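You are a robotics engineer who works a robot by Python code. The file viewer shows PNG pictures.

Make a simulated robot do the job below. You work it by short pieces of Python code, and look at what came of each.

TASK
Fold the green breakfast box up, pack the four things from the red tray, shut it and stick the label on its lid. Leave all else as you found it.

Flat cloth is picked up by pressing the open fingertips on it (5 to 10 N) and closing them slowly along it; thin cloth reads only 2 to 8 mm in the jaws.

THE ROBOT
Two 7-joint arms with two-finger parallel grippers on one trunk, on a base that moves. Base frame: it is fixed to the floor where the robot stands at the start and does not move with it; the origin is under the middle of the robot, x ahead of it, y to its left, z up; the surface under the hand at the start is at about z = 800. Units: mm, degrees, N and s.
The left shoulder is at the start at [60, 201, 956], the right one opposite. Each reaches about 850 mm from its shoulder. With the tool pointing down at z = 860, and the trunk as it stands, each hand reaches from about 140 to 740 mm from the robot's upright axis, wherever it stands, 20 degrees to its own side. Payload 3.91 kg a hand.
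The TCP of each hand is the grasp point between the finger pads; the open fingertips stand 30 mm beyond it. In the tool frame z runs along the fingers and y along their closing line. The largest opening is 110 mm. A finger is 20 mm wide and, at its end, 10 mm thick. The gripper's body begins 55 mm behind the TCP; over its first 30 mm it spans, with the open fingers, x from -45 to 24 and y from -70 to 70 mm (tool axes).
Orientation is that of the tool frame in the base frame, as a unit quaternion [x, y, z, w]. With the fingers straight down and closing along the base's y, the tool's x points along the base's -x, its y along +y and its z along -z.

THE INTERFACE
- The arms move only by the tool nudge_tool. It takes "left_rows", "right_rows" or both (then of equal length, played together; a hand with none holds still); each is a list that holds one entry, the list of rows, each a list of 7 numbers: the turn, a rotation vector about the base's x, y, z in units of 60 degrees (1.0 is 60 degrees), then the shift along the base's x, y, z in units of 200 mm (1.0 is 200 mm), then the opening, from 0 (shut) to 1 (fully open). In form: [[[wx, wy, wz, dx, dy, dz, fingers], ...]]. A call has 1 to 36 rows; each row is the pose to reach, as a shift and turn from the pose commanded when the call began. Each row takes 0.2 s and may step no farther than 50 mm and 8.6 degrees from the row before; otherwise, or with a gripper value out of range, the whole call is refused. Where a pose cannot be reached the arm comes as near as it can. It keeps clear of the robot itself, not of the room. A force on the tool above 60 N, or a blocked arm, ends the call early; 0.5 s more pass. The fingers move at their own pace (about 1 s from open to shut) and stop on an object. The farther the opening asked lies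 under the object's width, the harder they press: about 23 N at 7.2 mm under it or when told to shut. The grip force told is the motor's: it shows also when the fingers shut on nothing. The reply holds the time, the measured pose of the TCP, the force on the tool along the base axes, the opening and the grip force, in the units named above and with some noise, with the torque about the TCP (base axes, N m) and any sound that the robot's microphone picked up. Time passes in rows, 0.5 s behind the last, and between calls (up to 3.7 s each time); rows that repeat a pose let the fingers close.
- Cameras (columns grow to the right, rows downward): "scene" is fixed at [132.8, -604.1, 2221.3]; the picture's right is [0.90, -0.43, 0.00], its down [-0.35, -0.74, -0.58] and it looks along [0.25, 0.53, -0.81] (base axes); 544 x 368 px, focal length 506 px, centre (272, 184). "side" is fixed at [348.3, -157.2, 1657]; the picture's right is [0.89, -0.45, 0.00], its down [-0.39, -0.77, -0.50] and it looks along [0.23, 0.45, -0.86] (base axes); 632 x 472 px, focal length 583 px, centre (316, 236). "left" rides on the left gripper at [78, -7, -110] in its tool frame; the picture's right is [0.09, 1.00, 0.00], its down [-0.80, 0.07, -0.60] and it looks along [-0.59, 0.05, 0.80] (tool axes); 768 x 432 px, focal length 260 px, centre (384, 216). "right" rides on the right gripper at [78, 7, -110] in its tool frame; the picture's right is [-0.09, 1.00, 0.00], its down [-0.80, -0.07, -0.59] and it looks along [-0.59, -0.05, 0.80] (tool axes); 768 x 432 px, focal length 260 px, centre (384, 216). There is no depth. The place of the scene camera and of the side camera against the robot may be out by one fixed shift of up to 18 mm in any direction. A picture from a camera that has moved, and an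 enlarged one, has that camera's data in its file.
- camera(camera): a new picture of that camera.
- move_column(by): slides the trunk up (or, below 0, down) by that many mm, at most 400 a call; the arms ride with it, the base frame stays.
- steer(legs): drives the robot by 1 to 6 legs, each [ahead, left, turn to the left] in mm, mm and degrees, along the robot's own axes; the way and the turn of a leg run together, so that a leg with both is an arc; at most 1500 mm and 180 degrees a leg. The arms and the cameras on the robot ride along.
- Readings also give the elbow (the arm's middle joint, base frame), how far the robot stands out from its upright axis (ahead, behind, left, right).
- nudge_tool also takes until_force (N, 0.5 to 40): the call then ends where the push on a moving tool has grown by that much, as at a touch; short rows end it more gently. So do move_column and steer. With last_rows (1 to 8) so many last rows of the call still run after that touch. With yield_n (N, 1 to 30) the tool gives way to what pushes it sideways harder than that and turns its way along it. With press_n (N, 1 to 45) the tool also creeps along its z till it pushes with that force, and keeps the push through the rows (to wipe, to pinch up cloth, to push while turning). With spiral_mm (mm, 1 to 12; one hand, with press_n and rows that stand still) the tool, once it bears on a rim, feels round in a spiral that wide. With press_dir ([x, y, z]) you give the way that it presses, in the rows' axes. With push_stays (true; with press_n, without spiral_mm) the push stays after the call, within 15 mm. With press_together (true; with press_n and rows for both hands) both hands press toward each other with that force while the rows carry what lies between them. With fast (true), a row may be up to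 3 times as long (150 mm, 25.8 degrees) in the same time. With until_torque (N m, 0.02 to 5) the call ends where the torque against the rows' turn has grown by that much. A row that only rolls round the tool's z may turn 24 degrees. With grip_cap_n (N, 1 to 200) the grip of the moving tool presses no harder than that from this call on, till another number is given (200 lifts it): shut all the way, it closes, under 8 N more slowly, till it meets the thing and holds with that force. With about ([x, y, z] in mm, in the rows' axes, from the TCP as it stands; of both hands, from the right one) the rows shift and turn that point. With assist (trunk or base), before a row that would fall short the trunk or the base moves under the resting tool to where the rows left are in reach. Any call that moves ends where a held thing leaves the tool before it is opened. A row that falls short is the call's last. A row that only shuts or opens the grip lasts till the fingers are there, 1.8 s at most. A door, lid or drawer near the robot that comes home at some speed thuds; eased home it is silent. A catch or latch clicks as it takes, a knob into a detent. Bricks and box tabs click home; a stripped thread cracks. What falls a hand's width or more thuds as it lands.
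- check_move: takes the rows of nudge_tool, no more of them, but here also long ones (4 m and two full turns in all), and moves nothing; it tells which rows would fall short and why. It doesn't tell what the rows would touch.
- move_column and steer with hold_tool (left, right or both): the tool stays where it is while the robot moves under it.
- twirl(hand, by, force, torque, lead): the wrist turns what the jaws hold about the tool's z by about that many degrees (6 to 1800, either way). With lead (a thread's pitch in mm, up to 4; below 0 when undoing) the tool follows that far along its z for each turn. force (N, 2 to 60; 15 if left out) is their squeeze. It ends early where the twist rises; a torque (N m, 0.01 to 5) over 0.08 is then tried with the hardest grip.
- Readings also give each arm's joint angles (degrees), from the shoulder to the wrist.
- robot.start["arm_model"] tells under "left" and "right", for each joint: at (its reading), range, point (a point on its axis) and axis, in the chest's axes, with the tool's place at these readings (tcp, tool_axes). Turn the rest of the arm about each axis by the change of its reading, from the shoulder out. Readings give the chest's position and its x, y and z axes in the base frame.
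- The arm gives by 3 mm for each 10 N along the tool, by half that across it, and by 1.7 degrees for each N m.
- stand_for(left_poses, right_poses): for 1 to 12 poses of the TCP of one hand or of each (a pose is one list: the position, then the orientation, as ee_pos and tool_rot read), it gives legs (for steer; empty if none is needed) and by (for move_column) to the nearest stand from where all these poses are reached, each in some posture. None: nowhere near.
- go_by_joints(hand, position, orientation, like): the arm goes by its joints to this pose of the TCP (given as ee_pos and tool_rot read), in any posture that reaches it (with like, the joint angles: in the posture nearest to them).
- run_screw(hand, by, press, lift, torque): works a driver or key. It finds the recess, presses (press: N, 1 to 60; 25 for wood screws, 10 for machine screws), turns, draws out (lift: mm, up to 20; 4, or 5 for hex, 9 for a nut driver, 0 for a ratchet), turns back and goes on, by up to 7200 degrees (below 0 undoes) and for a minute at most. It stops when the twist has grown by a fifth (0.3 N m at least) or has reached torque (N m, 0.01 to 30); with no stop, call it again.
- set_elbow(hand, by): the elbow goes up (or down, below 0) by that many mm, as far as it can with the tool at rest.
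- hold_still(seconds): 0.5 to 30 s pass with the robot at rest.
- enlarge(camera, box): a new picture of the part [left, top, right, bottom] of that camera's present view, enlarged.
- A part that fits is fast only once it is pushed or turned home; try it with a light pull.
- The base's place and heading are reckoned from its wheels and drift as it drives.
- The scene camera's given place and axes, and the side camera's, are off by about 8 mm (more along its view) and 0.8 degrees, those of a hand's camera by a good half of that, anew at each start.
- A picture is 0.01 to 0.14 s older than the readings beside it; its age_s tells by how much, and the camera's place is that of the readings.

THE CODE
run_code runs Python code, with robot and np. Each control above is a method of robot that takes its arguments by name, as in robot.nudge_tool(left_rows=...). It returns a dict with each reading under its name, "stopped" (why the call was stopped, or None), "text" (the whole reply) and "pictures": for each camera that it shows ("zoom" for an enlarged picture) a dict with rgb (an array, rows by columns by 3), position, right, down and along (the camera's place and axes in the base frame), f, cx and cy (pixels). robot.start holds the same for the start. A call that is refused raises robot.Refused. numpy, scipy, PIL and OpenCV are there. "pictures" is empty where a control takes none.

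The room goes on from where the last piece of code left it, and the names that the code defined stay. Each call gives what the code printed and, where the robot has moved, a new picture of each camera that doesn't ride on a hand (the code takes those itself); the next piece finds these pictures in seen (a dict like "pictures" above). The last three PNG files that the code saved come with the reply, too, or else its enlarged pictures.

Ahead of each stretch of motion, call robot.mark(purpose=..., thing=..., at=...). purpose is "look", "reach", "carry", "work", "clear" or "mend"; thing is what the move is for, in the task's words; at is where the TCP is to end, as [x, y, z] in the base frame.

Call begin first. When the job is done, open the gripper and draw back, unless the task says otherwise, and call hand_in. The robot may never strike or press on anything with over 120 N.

Request:
begin()

```text
The code runs in /workdir/runs/start0.
time_s: 0.0
left_ee_pos: [332.3, 421.5, 947.1]
left_tool_rot: [0.0, 1.0, -0.001, -0.001]
left_wrist_force: [-0.7, -0.4, -0.2]
left_ft_torque: [0.02, -0.02, 0.0]
left_opening: 109.8
left_finger_force: 0.0
left_joint angles: [25.1, 0.3, -2.1, 104.1, -19.3, 67.4, -20.9]
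left_elbow: [60.1, 319.6, 1271.3]
right_ee_pos: [441.8, 53.3, 1009.9]
right_tool_rot: [0.0, 1.0, 0.001, 0.0]
right_wrist_force: [0.1, 1.2, -0.3]
right_ft_torque: [0.0, -0.01, 0.0]
right_opening: 109.9
right_finger_force: 0.0
right_joint angles: [-37.8, 38.4, 4.9, 72.0, -18.0, 83.8, 46.2]
right_elbow: [226.0, -170.7, 1247.8]
trunk travel left (down, up): [-400.0, 190.0]
robot x, y, heading: [-2.0, -1.1, -0.1]
stands out: [495.0, 287.0, 492.0, 297.0]
chest position: [2.1, 0.6, 956.3]
chest axes: [[1.0, 0.0, -0.0015], [0.0, 1.0, -0.001], [0.0015, 0.001, 1.0]]
at 0 s; pictures: scene, side
```

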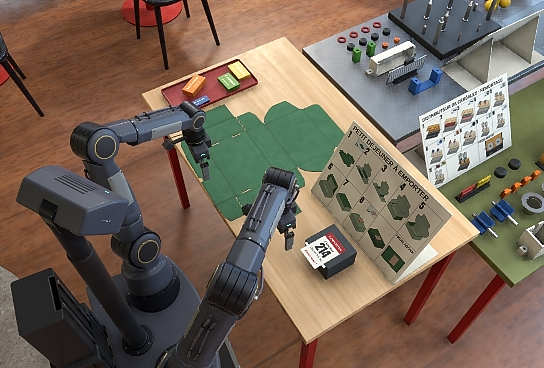

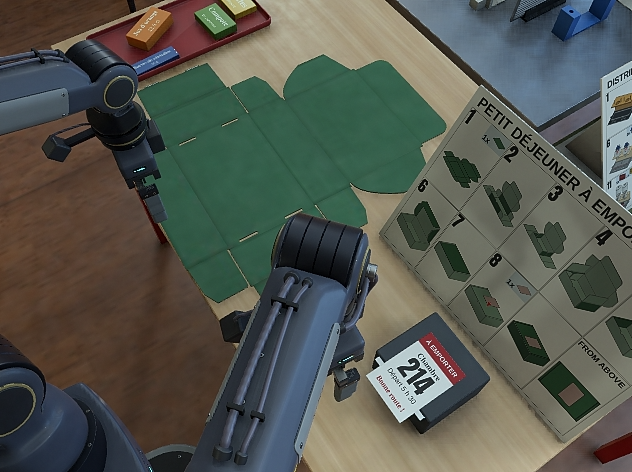

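```python
from PIL import Image
import json
print(robot.start.keys())
print(robot.start['arm_model'])
def sv(p,name,scale=1):
    im=Image.fromarray(np.asarray(p['rgb']).astype('uint8'))
    if scale!=1: im=im.resize((int(im.width*scale),int(im.height*scale)),Image.LANCZOS)
    im.save(name)
def zoom(cam,box,name,scale=1):
    r=robot.enlarge(camera=cam,box=box)
    p=r['pictures']['zoom']; sv(p,name,scale); print(name,p['rgb'].shape,{k:v for k,v in p.items() if k!='rgb'})
    return p
z1=zoom('scene',[305,115,455,290],'z1.png')
z2=zoom('side',[375,80,632,450],'z2.png')
z3=zoom('side',[120,30,460,310],'z3.png')
```

```text
dict_keys(['stopped', 'text', 'time_s', 'left_ee_pos', 'left_tool_rot', 'left_wrist_force', 'left_ft_torque', 'left_opening', 'left_finger_force', 'left_joint angles', 'left_elbow', 'right_ee_pos', 'right_tool_rot', 'right_wrist_force', 'right_ft_torque', 'right_opening', 'right_finger_force', 'right_joint angles', 'right_elbow', 'trunk travel left (down, up)', 'robot x, y, heading', 'stands out', 'chest position', 'chest axes', 'pictures', 'arm_model'])
{'left': {'at': [25.06, 0.27, -2.05, 104.09, -19.29, 67.37, -20.93], 'range': [[-129.0, 129.0], [-84.0, 118.0], [-147.0, 147.0], [2.0, 152.0], [-164.0, 164.0], [-115.0, 115.0], [-172.0, 172.0]], 'point': [[58.8, 145.4, -150.7], [58.6, 200.4, 0.5], [58.9, 235.3, 95.7], [59.6, 316.6, 317.9], [145.8, 349.6, 279.7], [328.8, 419.6, 198.5], [329.0, 419.7, 128.5]], 'axis': [[-0.0014, 0.3419, 0.9397], [-0.4231, 0.8513, -0.3103], [-0.003, -0.3438, -0.939], [-0.4553, 0.8365, -0.3049], [-0.8629, -0.3301, 0.3828], [-0.3571, 0.9341, 0.0004], [-0.0018, -0.0011, 1.0]], 'slides': [False, False, False, False, False, False, False], 'tcp': [329.2, 419.8, -6.5], 'tool_axes': [[-1.0, 0.0, -0.0018], [0.0, 1.0, 0.0011], [0.0018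, 0.0011, -1.0]]}, 'right': {'at': [-37.78, 38.42, 4.91, 71.96, -17.96, 83.79, 46.19], 'range': [[-129.0, 129.0], [-84.0, 118.0], [-147.0, 147.0], [2.0, 152.0], [-164.0, 164.0], [-115.0, 115.0], [-172.0, 172.0]], 'point': [[58.8, -147.1, -151.0], [58.6, -202.4, 0.1], [108.3, -193.5, 88.0], [224.2, -172.7, 293.3], [293.0, -101.1, 282.8], [439.2, 51.1, 260.5], [439.4, 51.2, 190.5]], 'axis': [[0.0014, 0.3439, -0.939], [-0.6131, 0.7421, 0.2709], [0.4899, 0.088, 0.8674], [-0.6638, 0.6826, 0.3056], [0.6891, 0.7171, -0.105], [-0.7212, 0.6928, -0.0011], [0.003, 0.0015, -1.0]], 'slides': [False, False, False, False, False, False, False], 'tcp': [439.8, 51.4, 55.5], 'tool_axes': [[-1.0, 0.0007, -0.003], [0.0007, 1.0, 0.0015], [0.003, 0.0015, -1.0]]}}
z1.png (368, 544, 3) {'position': array([ 132.8, -604.1, 2221.3]), 'right': array([ 0.9044, -0.4267,  0.    ]), 'down': array([-0.3473, -0.7362, -0.5808]), 'along': array([ 0.2478,  0.5253, -0.8141]), 'f': 1063.1, 'cx': 44.9, 'cy': 145.1, 'age_s': 0.09}
z2.png (472, 632, 3) {'position': array([ 348.3, -157.2, 1657. ]), 'right': array([ 0.8918, -0.4524,  0.    ]), 'down': array([-0.391 , -0.7708, -0.503 ]), 'along': array([ 0.2275,  0.4486, -0.8643]), 'f': 743.7, 'cx': 228.9, 'cy': 199.0, 'age_s': 0.127}
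z3.png (472, 632, 3) {'position': array([ 348.3, -157.2, 1657. ]), 'right': array([ 0.8918, -0.4524,  0.    ]), 'down': array([-0.391 , -0.7708, -0.503 ]), 'along': array([ 0.2275,  0.4486, -0.8643]), 'f': 982.7, 'cx': 359.8, 'cy': 347.3, 'age_s': 0.127}
at 0 s; pictures: z1.png, z2.png, z3.png
```

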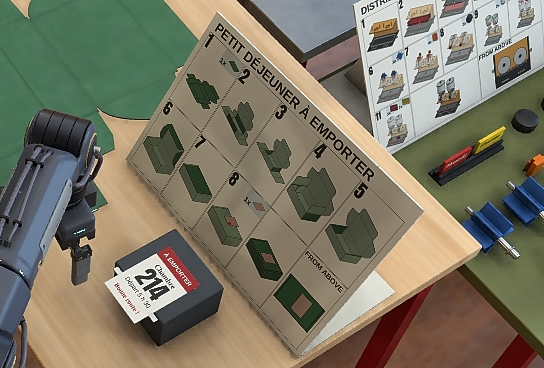

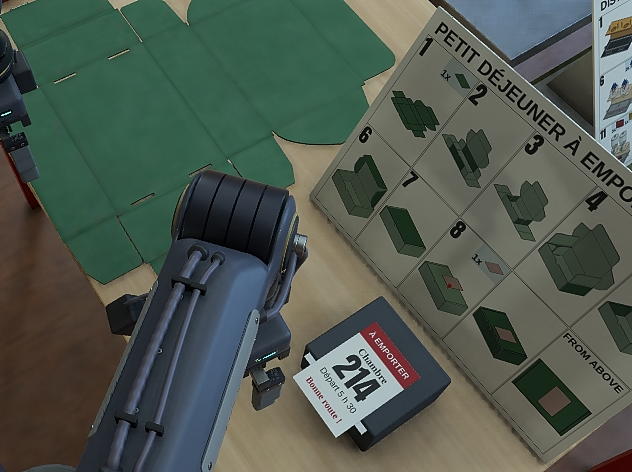

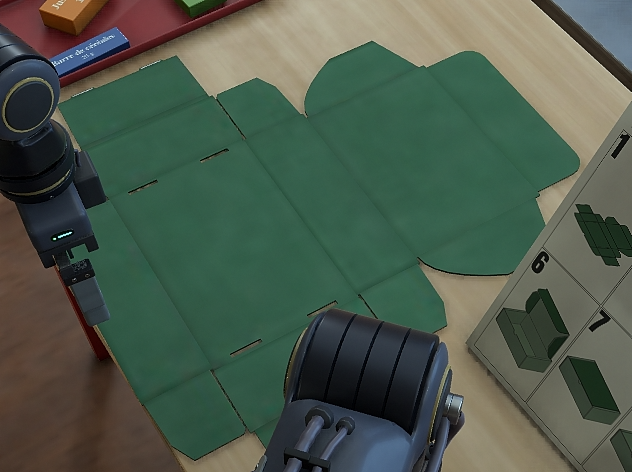

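```python
z1=zoom('side',[430,120,540,240],'z1.png',1.6)
z2=zoom('side',[500,190,632,330],'z2.png',1.6)
z3=zoom('side',[385,185,520,340],'z3.png',1.6)
```

```text
z1.png (472, 632, 3) {'position': array([ 348.3, -157.2, 1657. ]), 'right': array([ 0.8918, -0.4524,  0.    ]), 'down': array([-0.391 , -0.7708, -0.503 ]), 'along': array([ 0.2275,  0.4486, -0.8643]), 'f': 2293.0, 'cx': -348.7, 'cy': 456.3, 'age_s': 0.127}
z2.png (472, 632, 3) {'position': array([ 348.3, -157.2, 1657. ]), 'right': array([ 0.8918, -0.4524,  0.    ]), 'down': array([-0.391 , -0.7708, -0.503 ]), 'along': array([ 0.2275,  0.4486, -0.8643]), 'f': 1965.4, 'cx': -433.4, 'cy': 155.1, 'age_s': 0.127}
z3.png (472, 632, 3) {'position': array([ 348.3, -157.2, 1657. ]), 'right': array([ 0.8918, -0.4524,  0.    ]), 'down': array([-0.391 , -0.7708, -0.503 ]), 'along': array([ 0.2275,  0.4486, -0.8643]), 'f': 1775.2, 'cx': -99.7, 'cy': 155.3, 'age_s': 0.127}
at 0 s; pictures: z1.png, z2.png, z3.png
```

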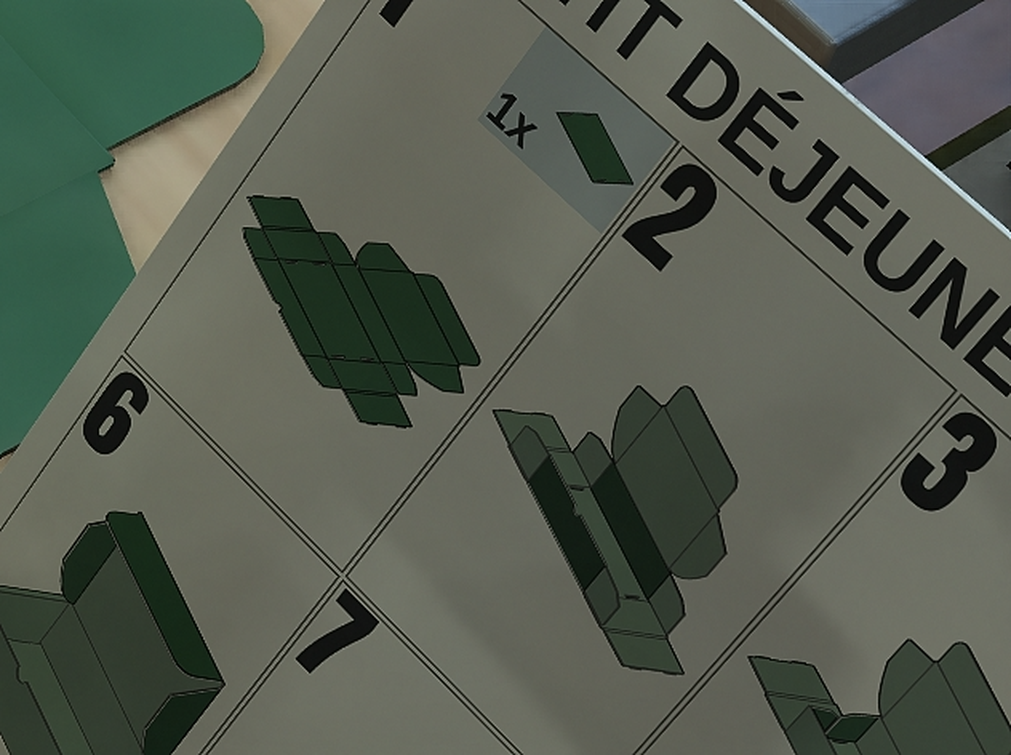

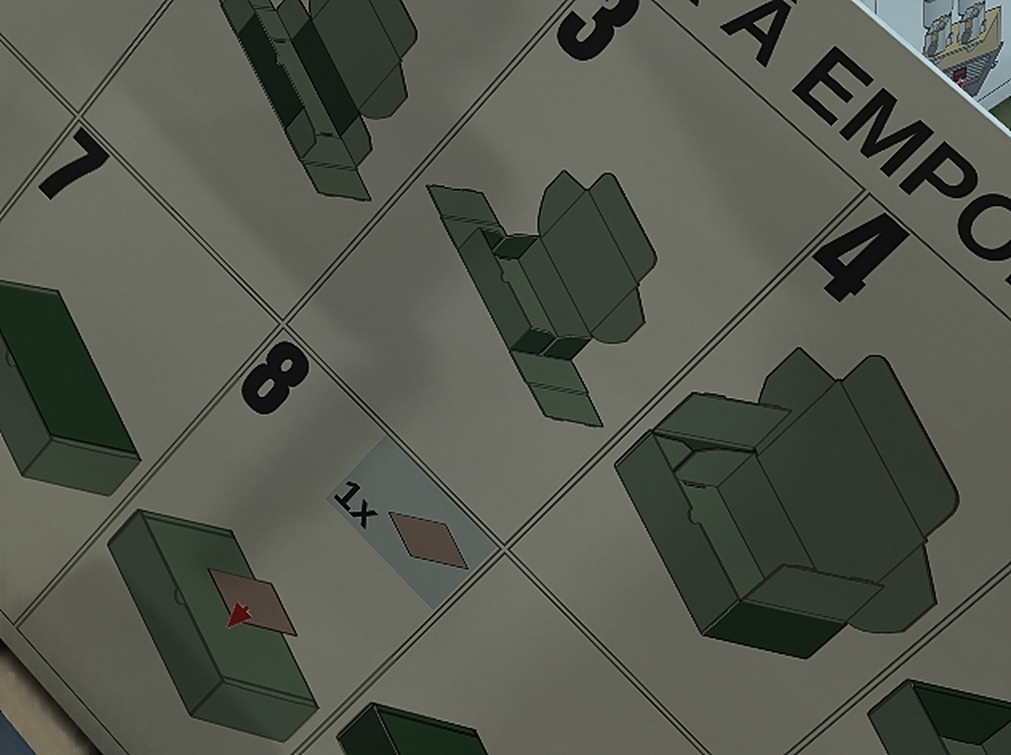

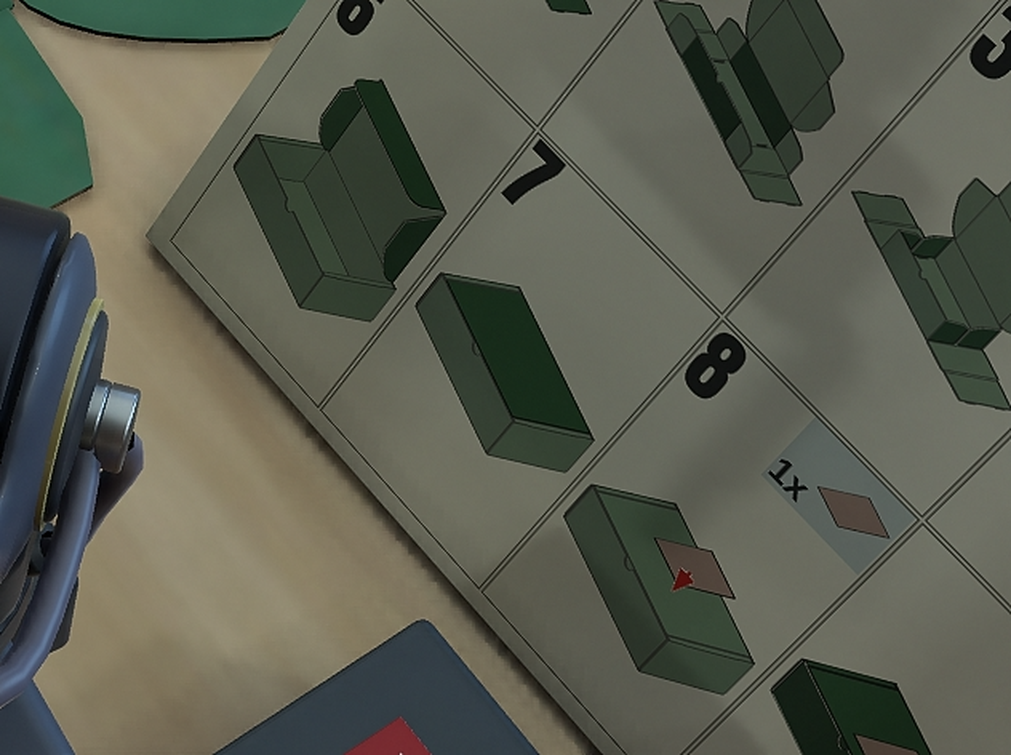

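```python
def cam(c,name=None,scale=1):
    r=robot.camera(camera=c); p=r['pictures'][c]
    if name: sv(p,name,scale)
    return p
pl=cam('left','l.png',1.5); pr=cam('right','r.png',1.5)
print({k:v for k,v in pl.items() if k!='rgb'});print({k:v for k,v in pr.items() if k!='rgb'})
z3=zoom('scene',[360,165,450,280],'z3.png',2)
```

```text
{'position': array([ 253.3,  415. , 1057. ]), 'right': array([-8.620e-02,  9.962e-01, -8.000e-04]), 'down': array([0.801 , 0.0699, 0.5945]), 'along': array([ 0.5923,  0.0507, -0.8041]), 'f': 259.9, 'cx': 384.0, 'cy': 216.0, 'age_s': 0.018}
{'position': array([ 366.7,   60.6, 1120.2]), 'right': array([ 8.760e-02,  9.962e-01, -9.000e-04]), 'down': array([ 0.8014, -0.07  ,  0.5941]), 'along': array([ 0.5917, -0.0527, -0.8044]), 'f': 259.9, 'cx': 384.0, 'cy': 216.0, 'age_s': 0.043}
z3.png (368, 544, 3) {'position': array([ 132.8, -604.1, 2221.3]), 'right': array([ 0.9044, -0.4267,  0.    ]), 'down': array([-0.3473, -0.7362, -0.5808]), 'along': array([ 0.2478,  0.5253, -0.8141]), 'f': 1617.7, 'cx': -153.6, 'cy': 60.8, 'age_s': 0.09}
at 0 s; pictures: l.png, r.png, z3.png
```

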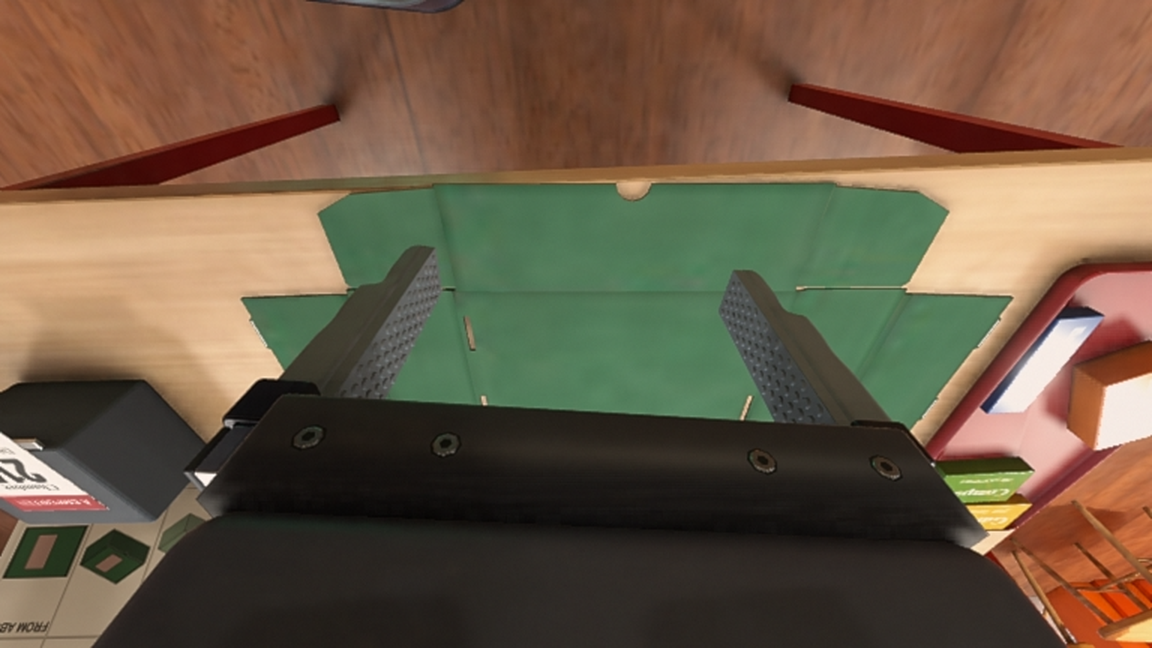

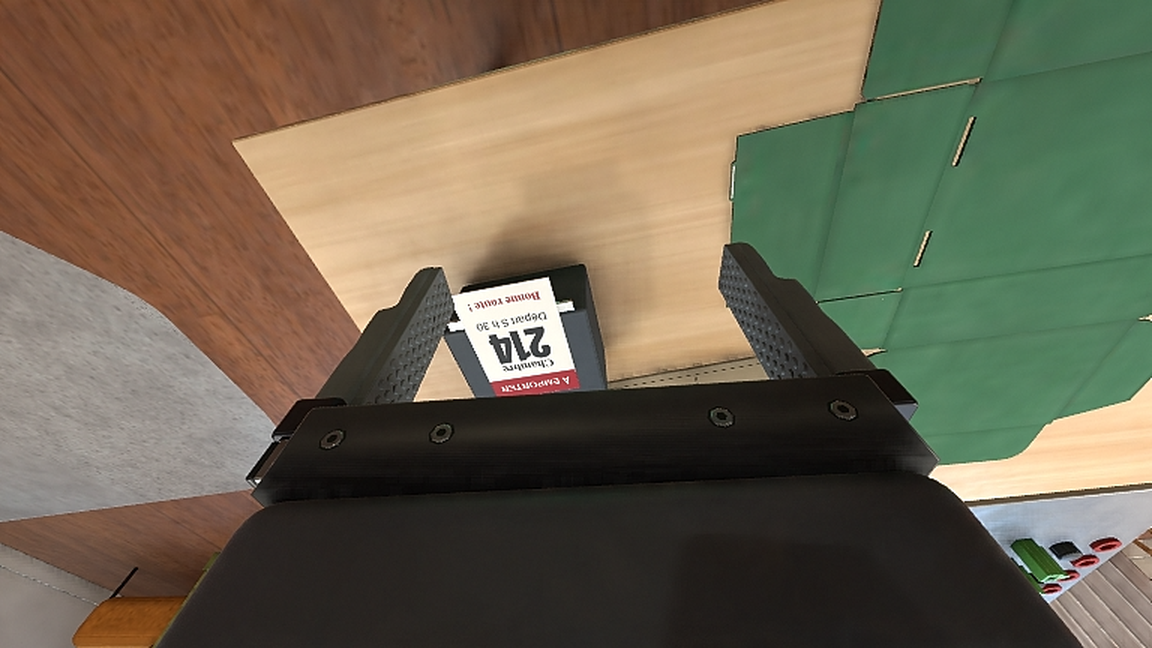

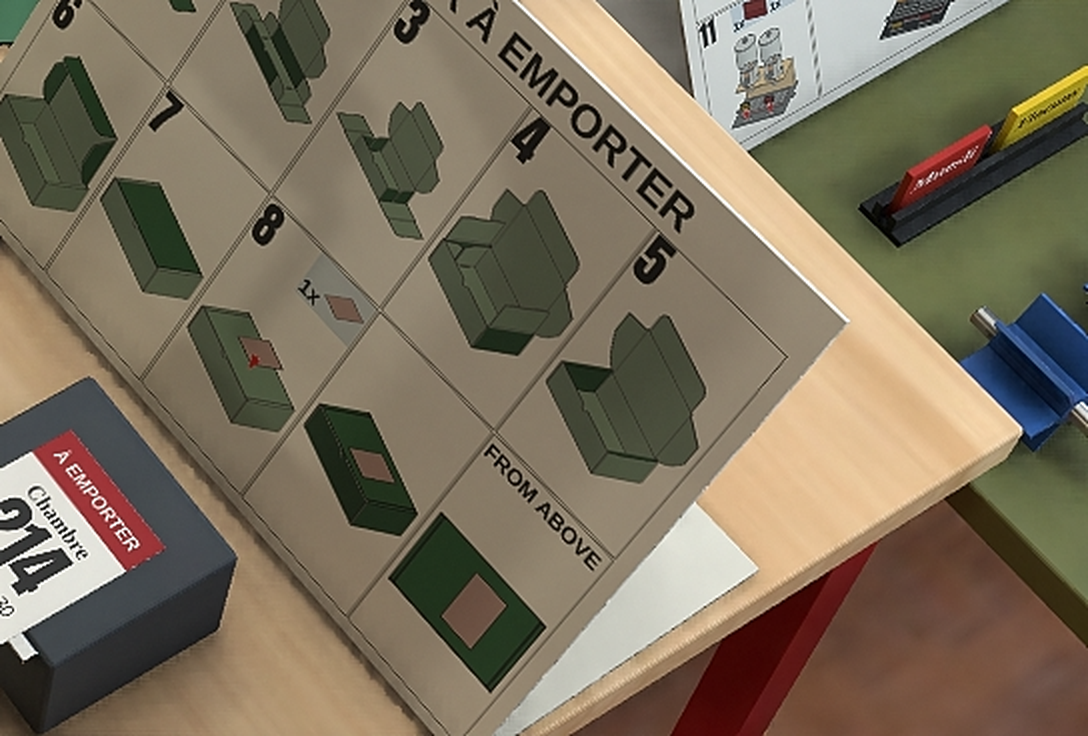

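```python
import cv2
def proj(p,P):
    P=np.asarray(P,float); d=P-np.asarray(p['position'])
    z=d@np.asarray(p['along'])
    return np.stack([p['cx']+p['f']*(d@np.asarray(p['right']))/z, p['cy']+p['f']*(d@np.asarray(p['down']))/z],-1)
def ray(p,u,v):
    d=np.asarray(p['along'])+np.asarray(p['right'])*(u-p['cx'])/p['f']+np.asarray(p['down'])*(v-p['cy'])/p['f']
    return np.asarray(p['position'],float),d/np.linalg.norm(d)
def onz(p,u,v,z=800):
    o,d=ray(p,u,v); return o+d*(z-o[2])/d[2]
def tri(*obs):
    A=np.zeros((3,3));b=np.zeros(3)
    for p,u,v in obs:
        o,d=ray(p,u,v); M=np.eye(3)-np.outer(d,d); A+=M;b+=M@o
    X=np.linalg.solve(A,b)
    return X,[np.round(proj(p,X)-[u,v],1) for p,u,v in obs]
def topdown(p,x0,x1,y0,y1,z=800,s=2.0,name=None,grid=50):
    # image: up = +x, left = +y
    H=int((x1-x0)*s);W=int((y1-y0)*s)
    X=x1-(np.arange(H)+.5)/s;Y=y1-(np.arange(W)+.5)/s
    P=np.stack([np.repeat(X[:,None],W,1),np.repeat(Y[None],H,0),np.full((H,W),z)],-1)
    uv=proj(p,P).astype('float32')-0.5
    im=cv2.remap(np.ascontiguousarray(p['rgb']).astype('uint8'),uv[...,0],uv[...,1],cv2.INTER_CUBIC)
    if grid:
        for x in range(int(np.ceil(x0/grid)*grid),int(x1),grid):
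            r=int((x1-x)*s); 
            cv2.line(im,(0,r),(12,r),(255,255,0),1); cv2.putText(im,str(x),(14,r+4),0,0.4,(255,255,0),1)
            for y in range(int(np.ceil(y0/grid)*grid),int(y1),grid):
                c=int((y1-y)*s); cv2.drawMarker(im,(c,r),(255,255,0),0,7,1)
        for y in range(int(np.ceil(y0/grid)*grid),int(y1),grid):
            c=int((y1-y)*s); cv2.putText(im,str(y),(c-12,14),0,0.4,(255,255,0),1)
    if name: Image.fromarray(im).save(name)
    return im
ps=cam('side'); pc=cam('scene')
zs=robot.enlarge(camera='side',box=[100,0,470,330])['pictures']['zoom']
zc=robot.enlarge(camera='scene',box=[130,30,400,290])['pictures']['zoom']
topdown(zs,250,850,-50,900,name='a.png',s=1.4)
topdown(pl,250,850,-50,900,name='b.png',s=1.4)
topdown(pr,250,850,-250,700,name='c.png',s=1.4)
```

```text
at 0 s; pictures: a.png, b.png, c.png
```

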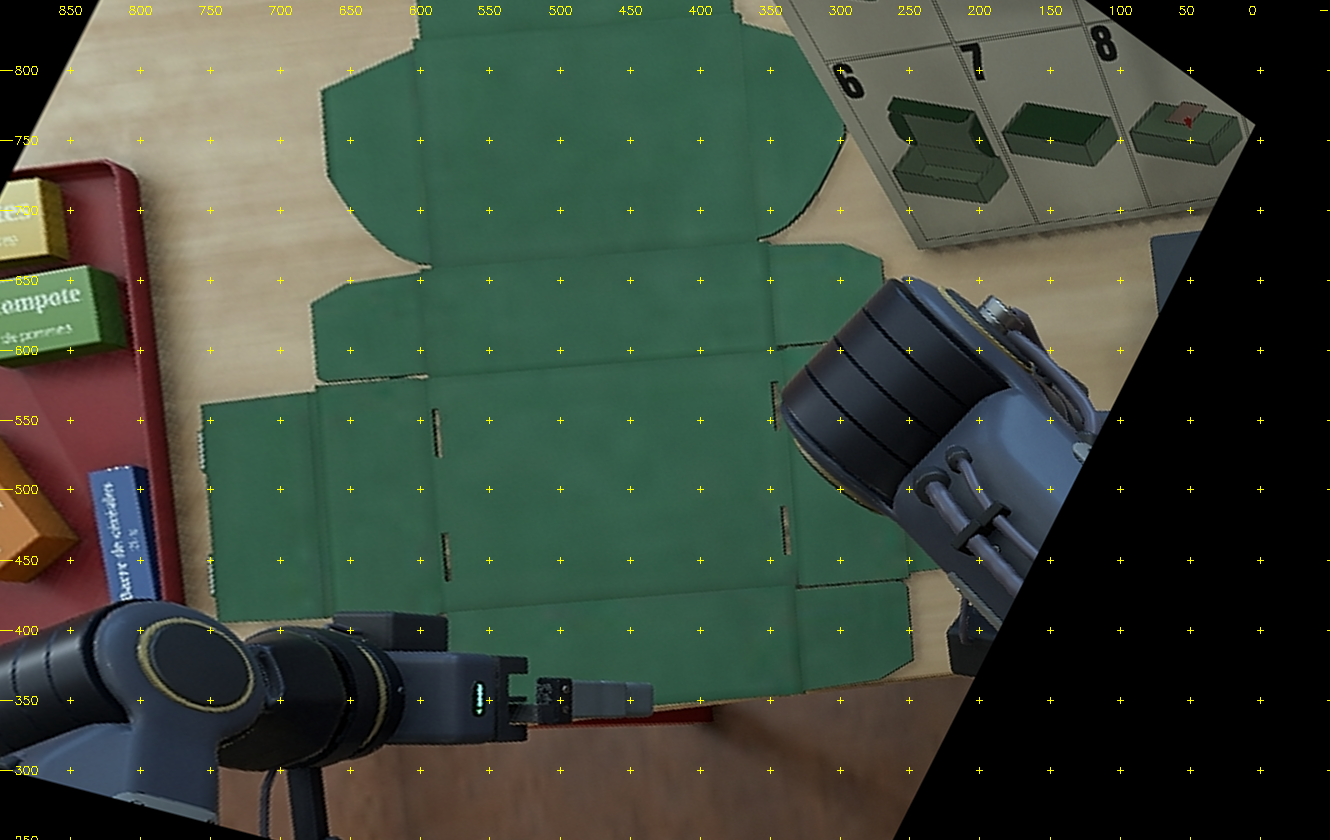

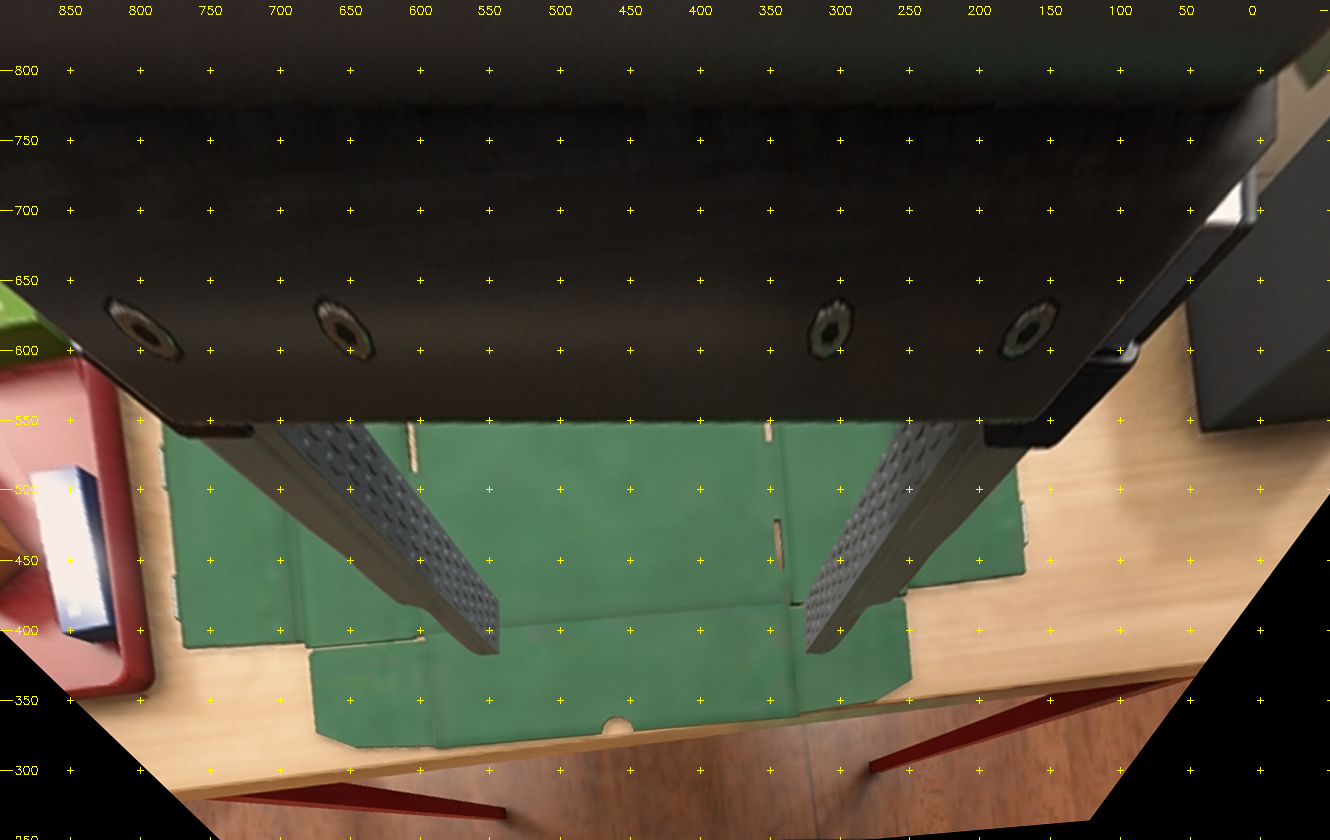

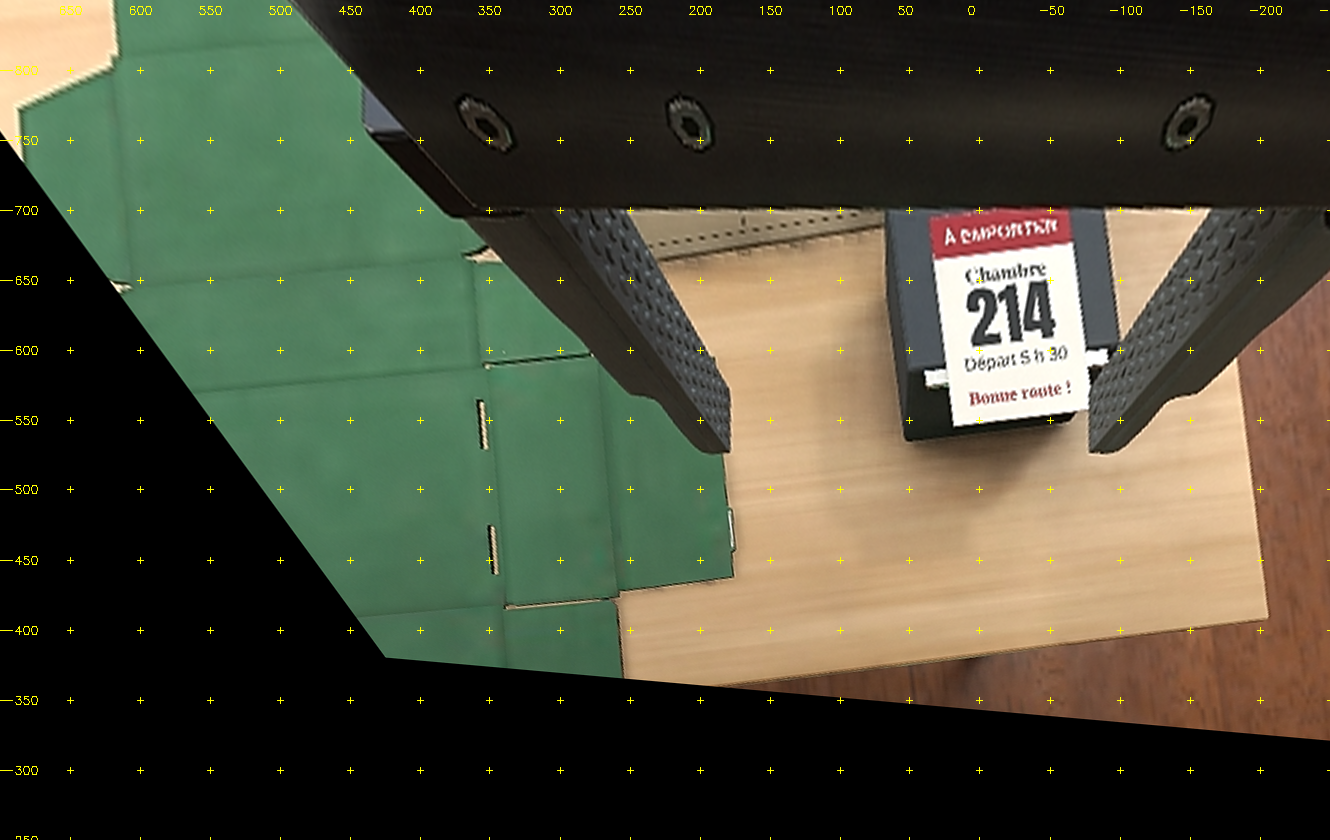

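```python
za=zoom('side',[130,50,260,160],'z1.png',2)
zb=zoom('side',[160,190,310,310],'z2.png',2)
zd=zoom('side',[255,40,455,210],'z3.png',2)
```

```text
z1.png (472, 632, 3) {'position': array([ 348.3, -157.2, 1657. ]), 'right': array([ 0.8918, -0.4524,  0.    ]), 'down': array([-0.391 , -0.7708, -0.503 ]), 'along': array([ 0.2275,  0.4486, -0.8643]), 'f': 2501.5, 'cx': 835.2, 'cy': 798.1, 'age_s': 0.127}
z2.png (472, 632, 3) {'position': array([ 348.3, -157.2, 1657. ]), 'right': array([ 0.8918, -0.4524,  0.    ]), 'down': array([-0.391 , -0.7708, -0.503 ]), 'along': array([ 0.2275,  0.4486, -0.8643]), 'f': 2293.0, 'cx': 634.6, 'cy': 180.9, 'age_s': 0.127}
z3.png (472, 632, 3) {'position': array([ 348.3, -157.2, 1657. ]), 'right': array([ 0.8918, -0.4524,  0.    ]), 'down': array([-0.391 , -0.7708, -0.503 ]), 'along': array([ 0.2275,  0.4486, -0.8643]), 'f': 1618.6, 'cx': 207.7, 'cy': 544.2, 'age_s': 0.127}
at 0 s; pictures: z1.png, z2.png, z3.png
```

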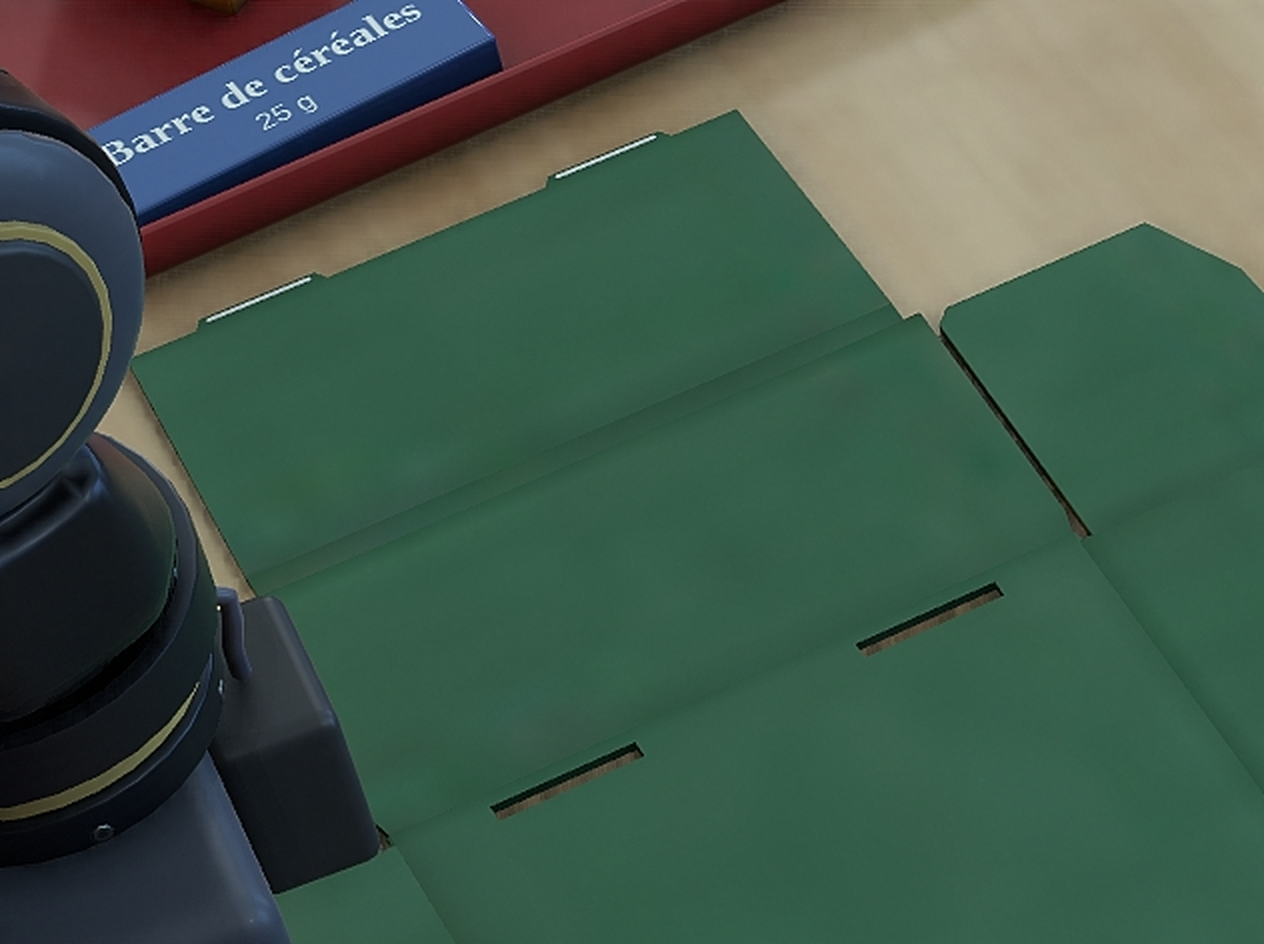

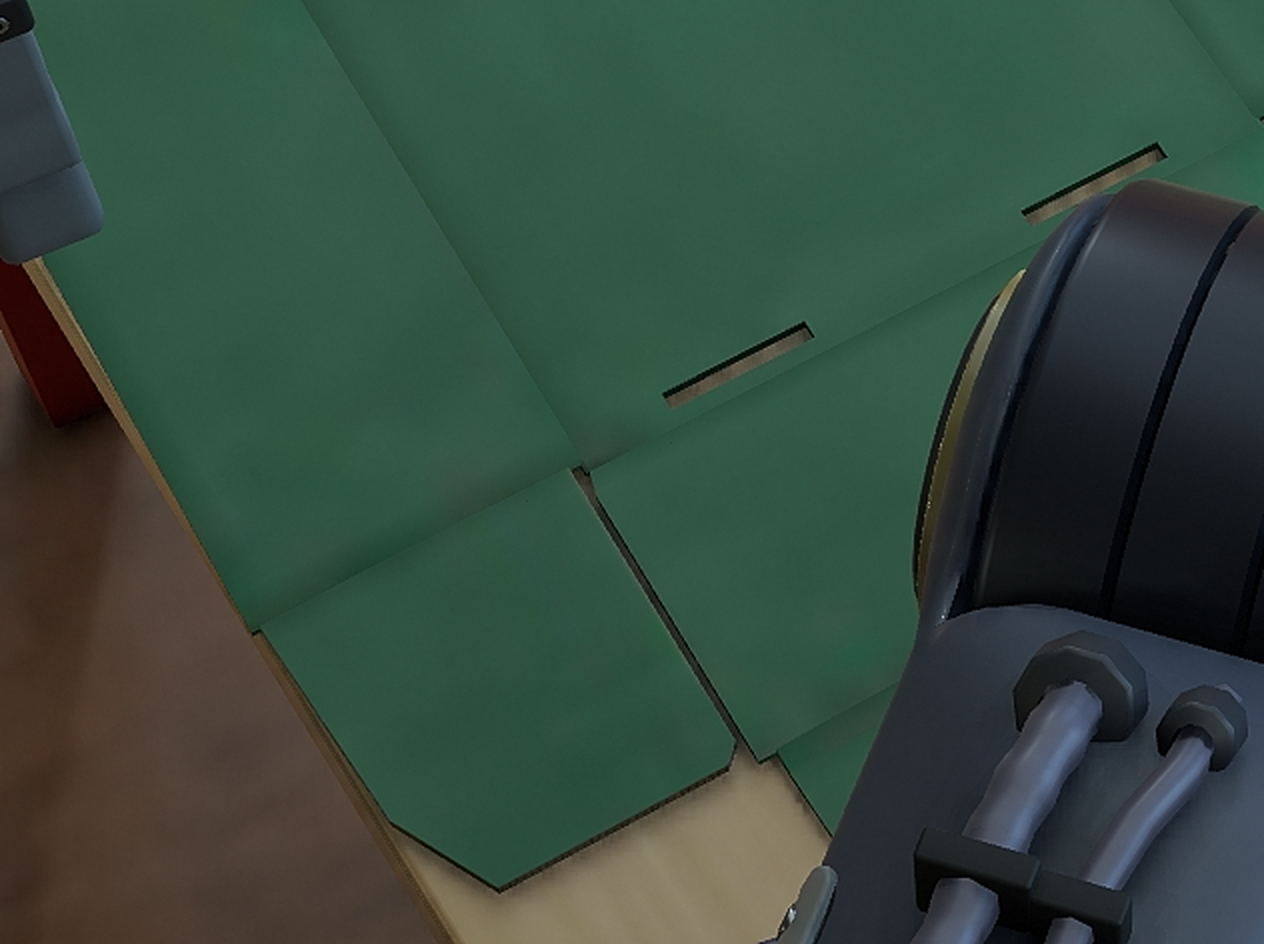

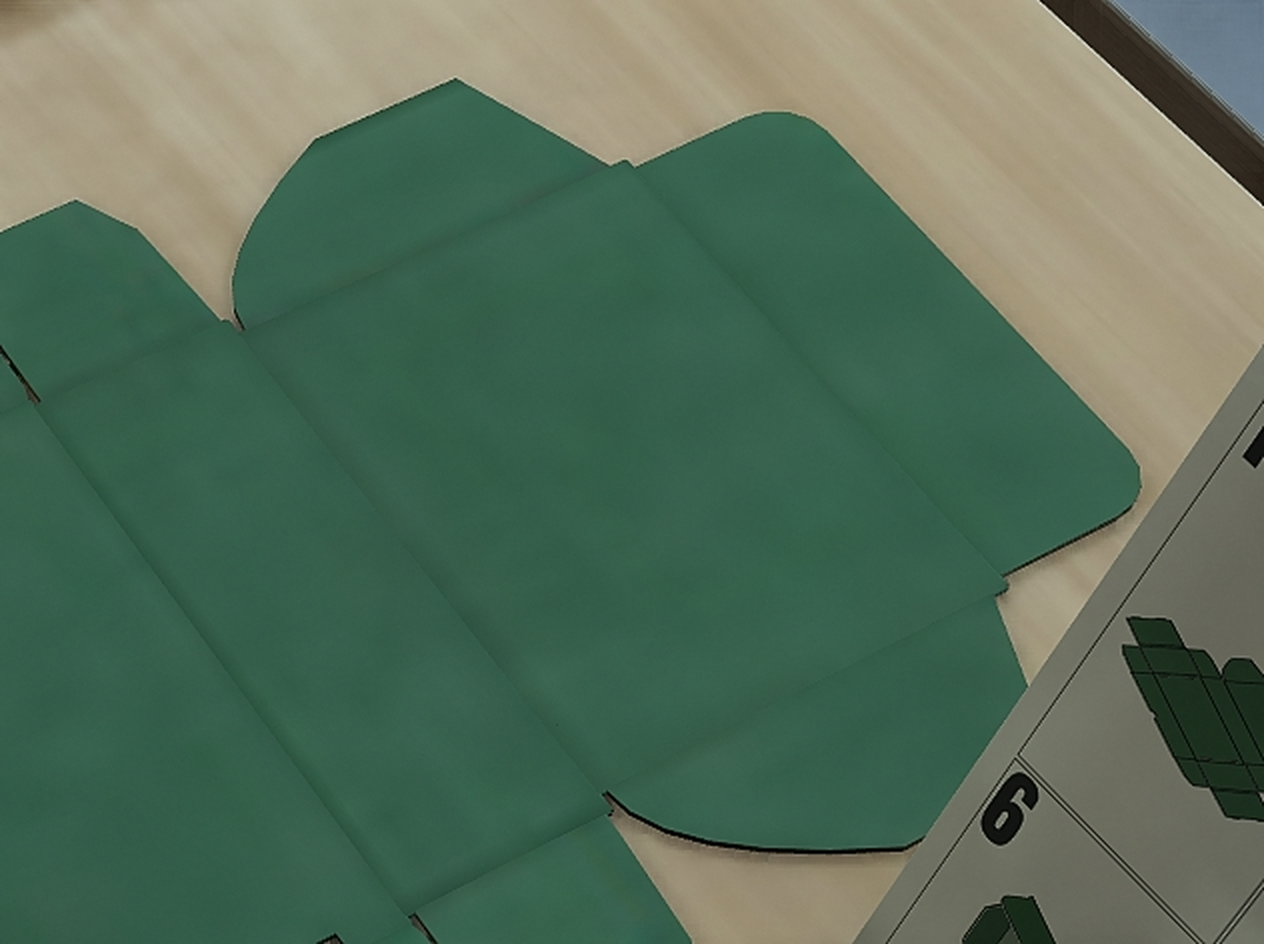

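```python
zla=zoom('left',[150,100,400,270],'z1.png',1.7)
zlb=zoom('left',[460,100,710,290],'z2.png',1.7)
zra=zoom('right',[470,20,700,250],'z3.png',1.7)
```

```text
z1.png (432, 768, 3) {'position': array([ 253.3,  415. , 1057. ]), 'right': array([-8.620e-02,  9.962e-01, -8.000e-04]), 'down': array([0.801 , 0.0699, 0.5945]), 'along': array([ 0.5923,  0.0507, -0.8041]), 'f': 660.4, 'cx': 661.0, 'cy': 294.8, 'age_s': 0.018}
z2.png (432, 768, 3) {'position': array([ 253.3,  415. , 1057. ]), 'right': array([-8.620e-02,  9.962e-01, -8.000e-04]), 'down': array([0.801 , 0.0699, 0.5945]), 'along': array([ 0.5923,  0.0507, -0.8041]), 'f': 590.9, 'cx': -73.0, 'cy': 263.7, 'age_s': 0.018}
z3.png (432, 768, 3) {'position': array([ 366.7,   60.6, 1120.2]), 'right': array([ 8.760e-02,  9.962e-01, -9.000e-04]), 'down': array([ 0.8014, -0.07  ,  0.5941]), 'along': array([ 0.5917, -0.0527, -0.8044]), 'f': 488.1, 'cx': 46.7, 'cy': 368.1, 'age_s': 0.043}
at 0 s; pictures: z1.png, z2.png, z3.png
```

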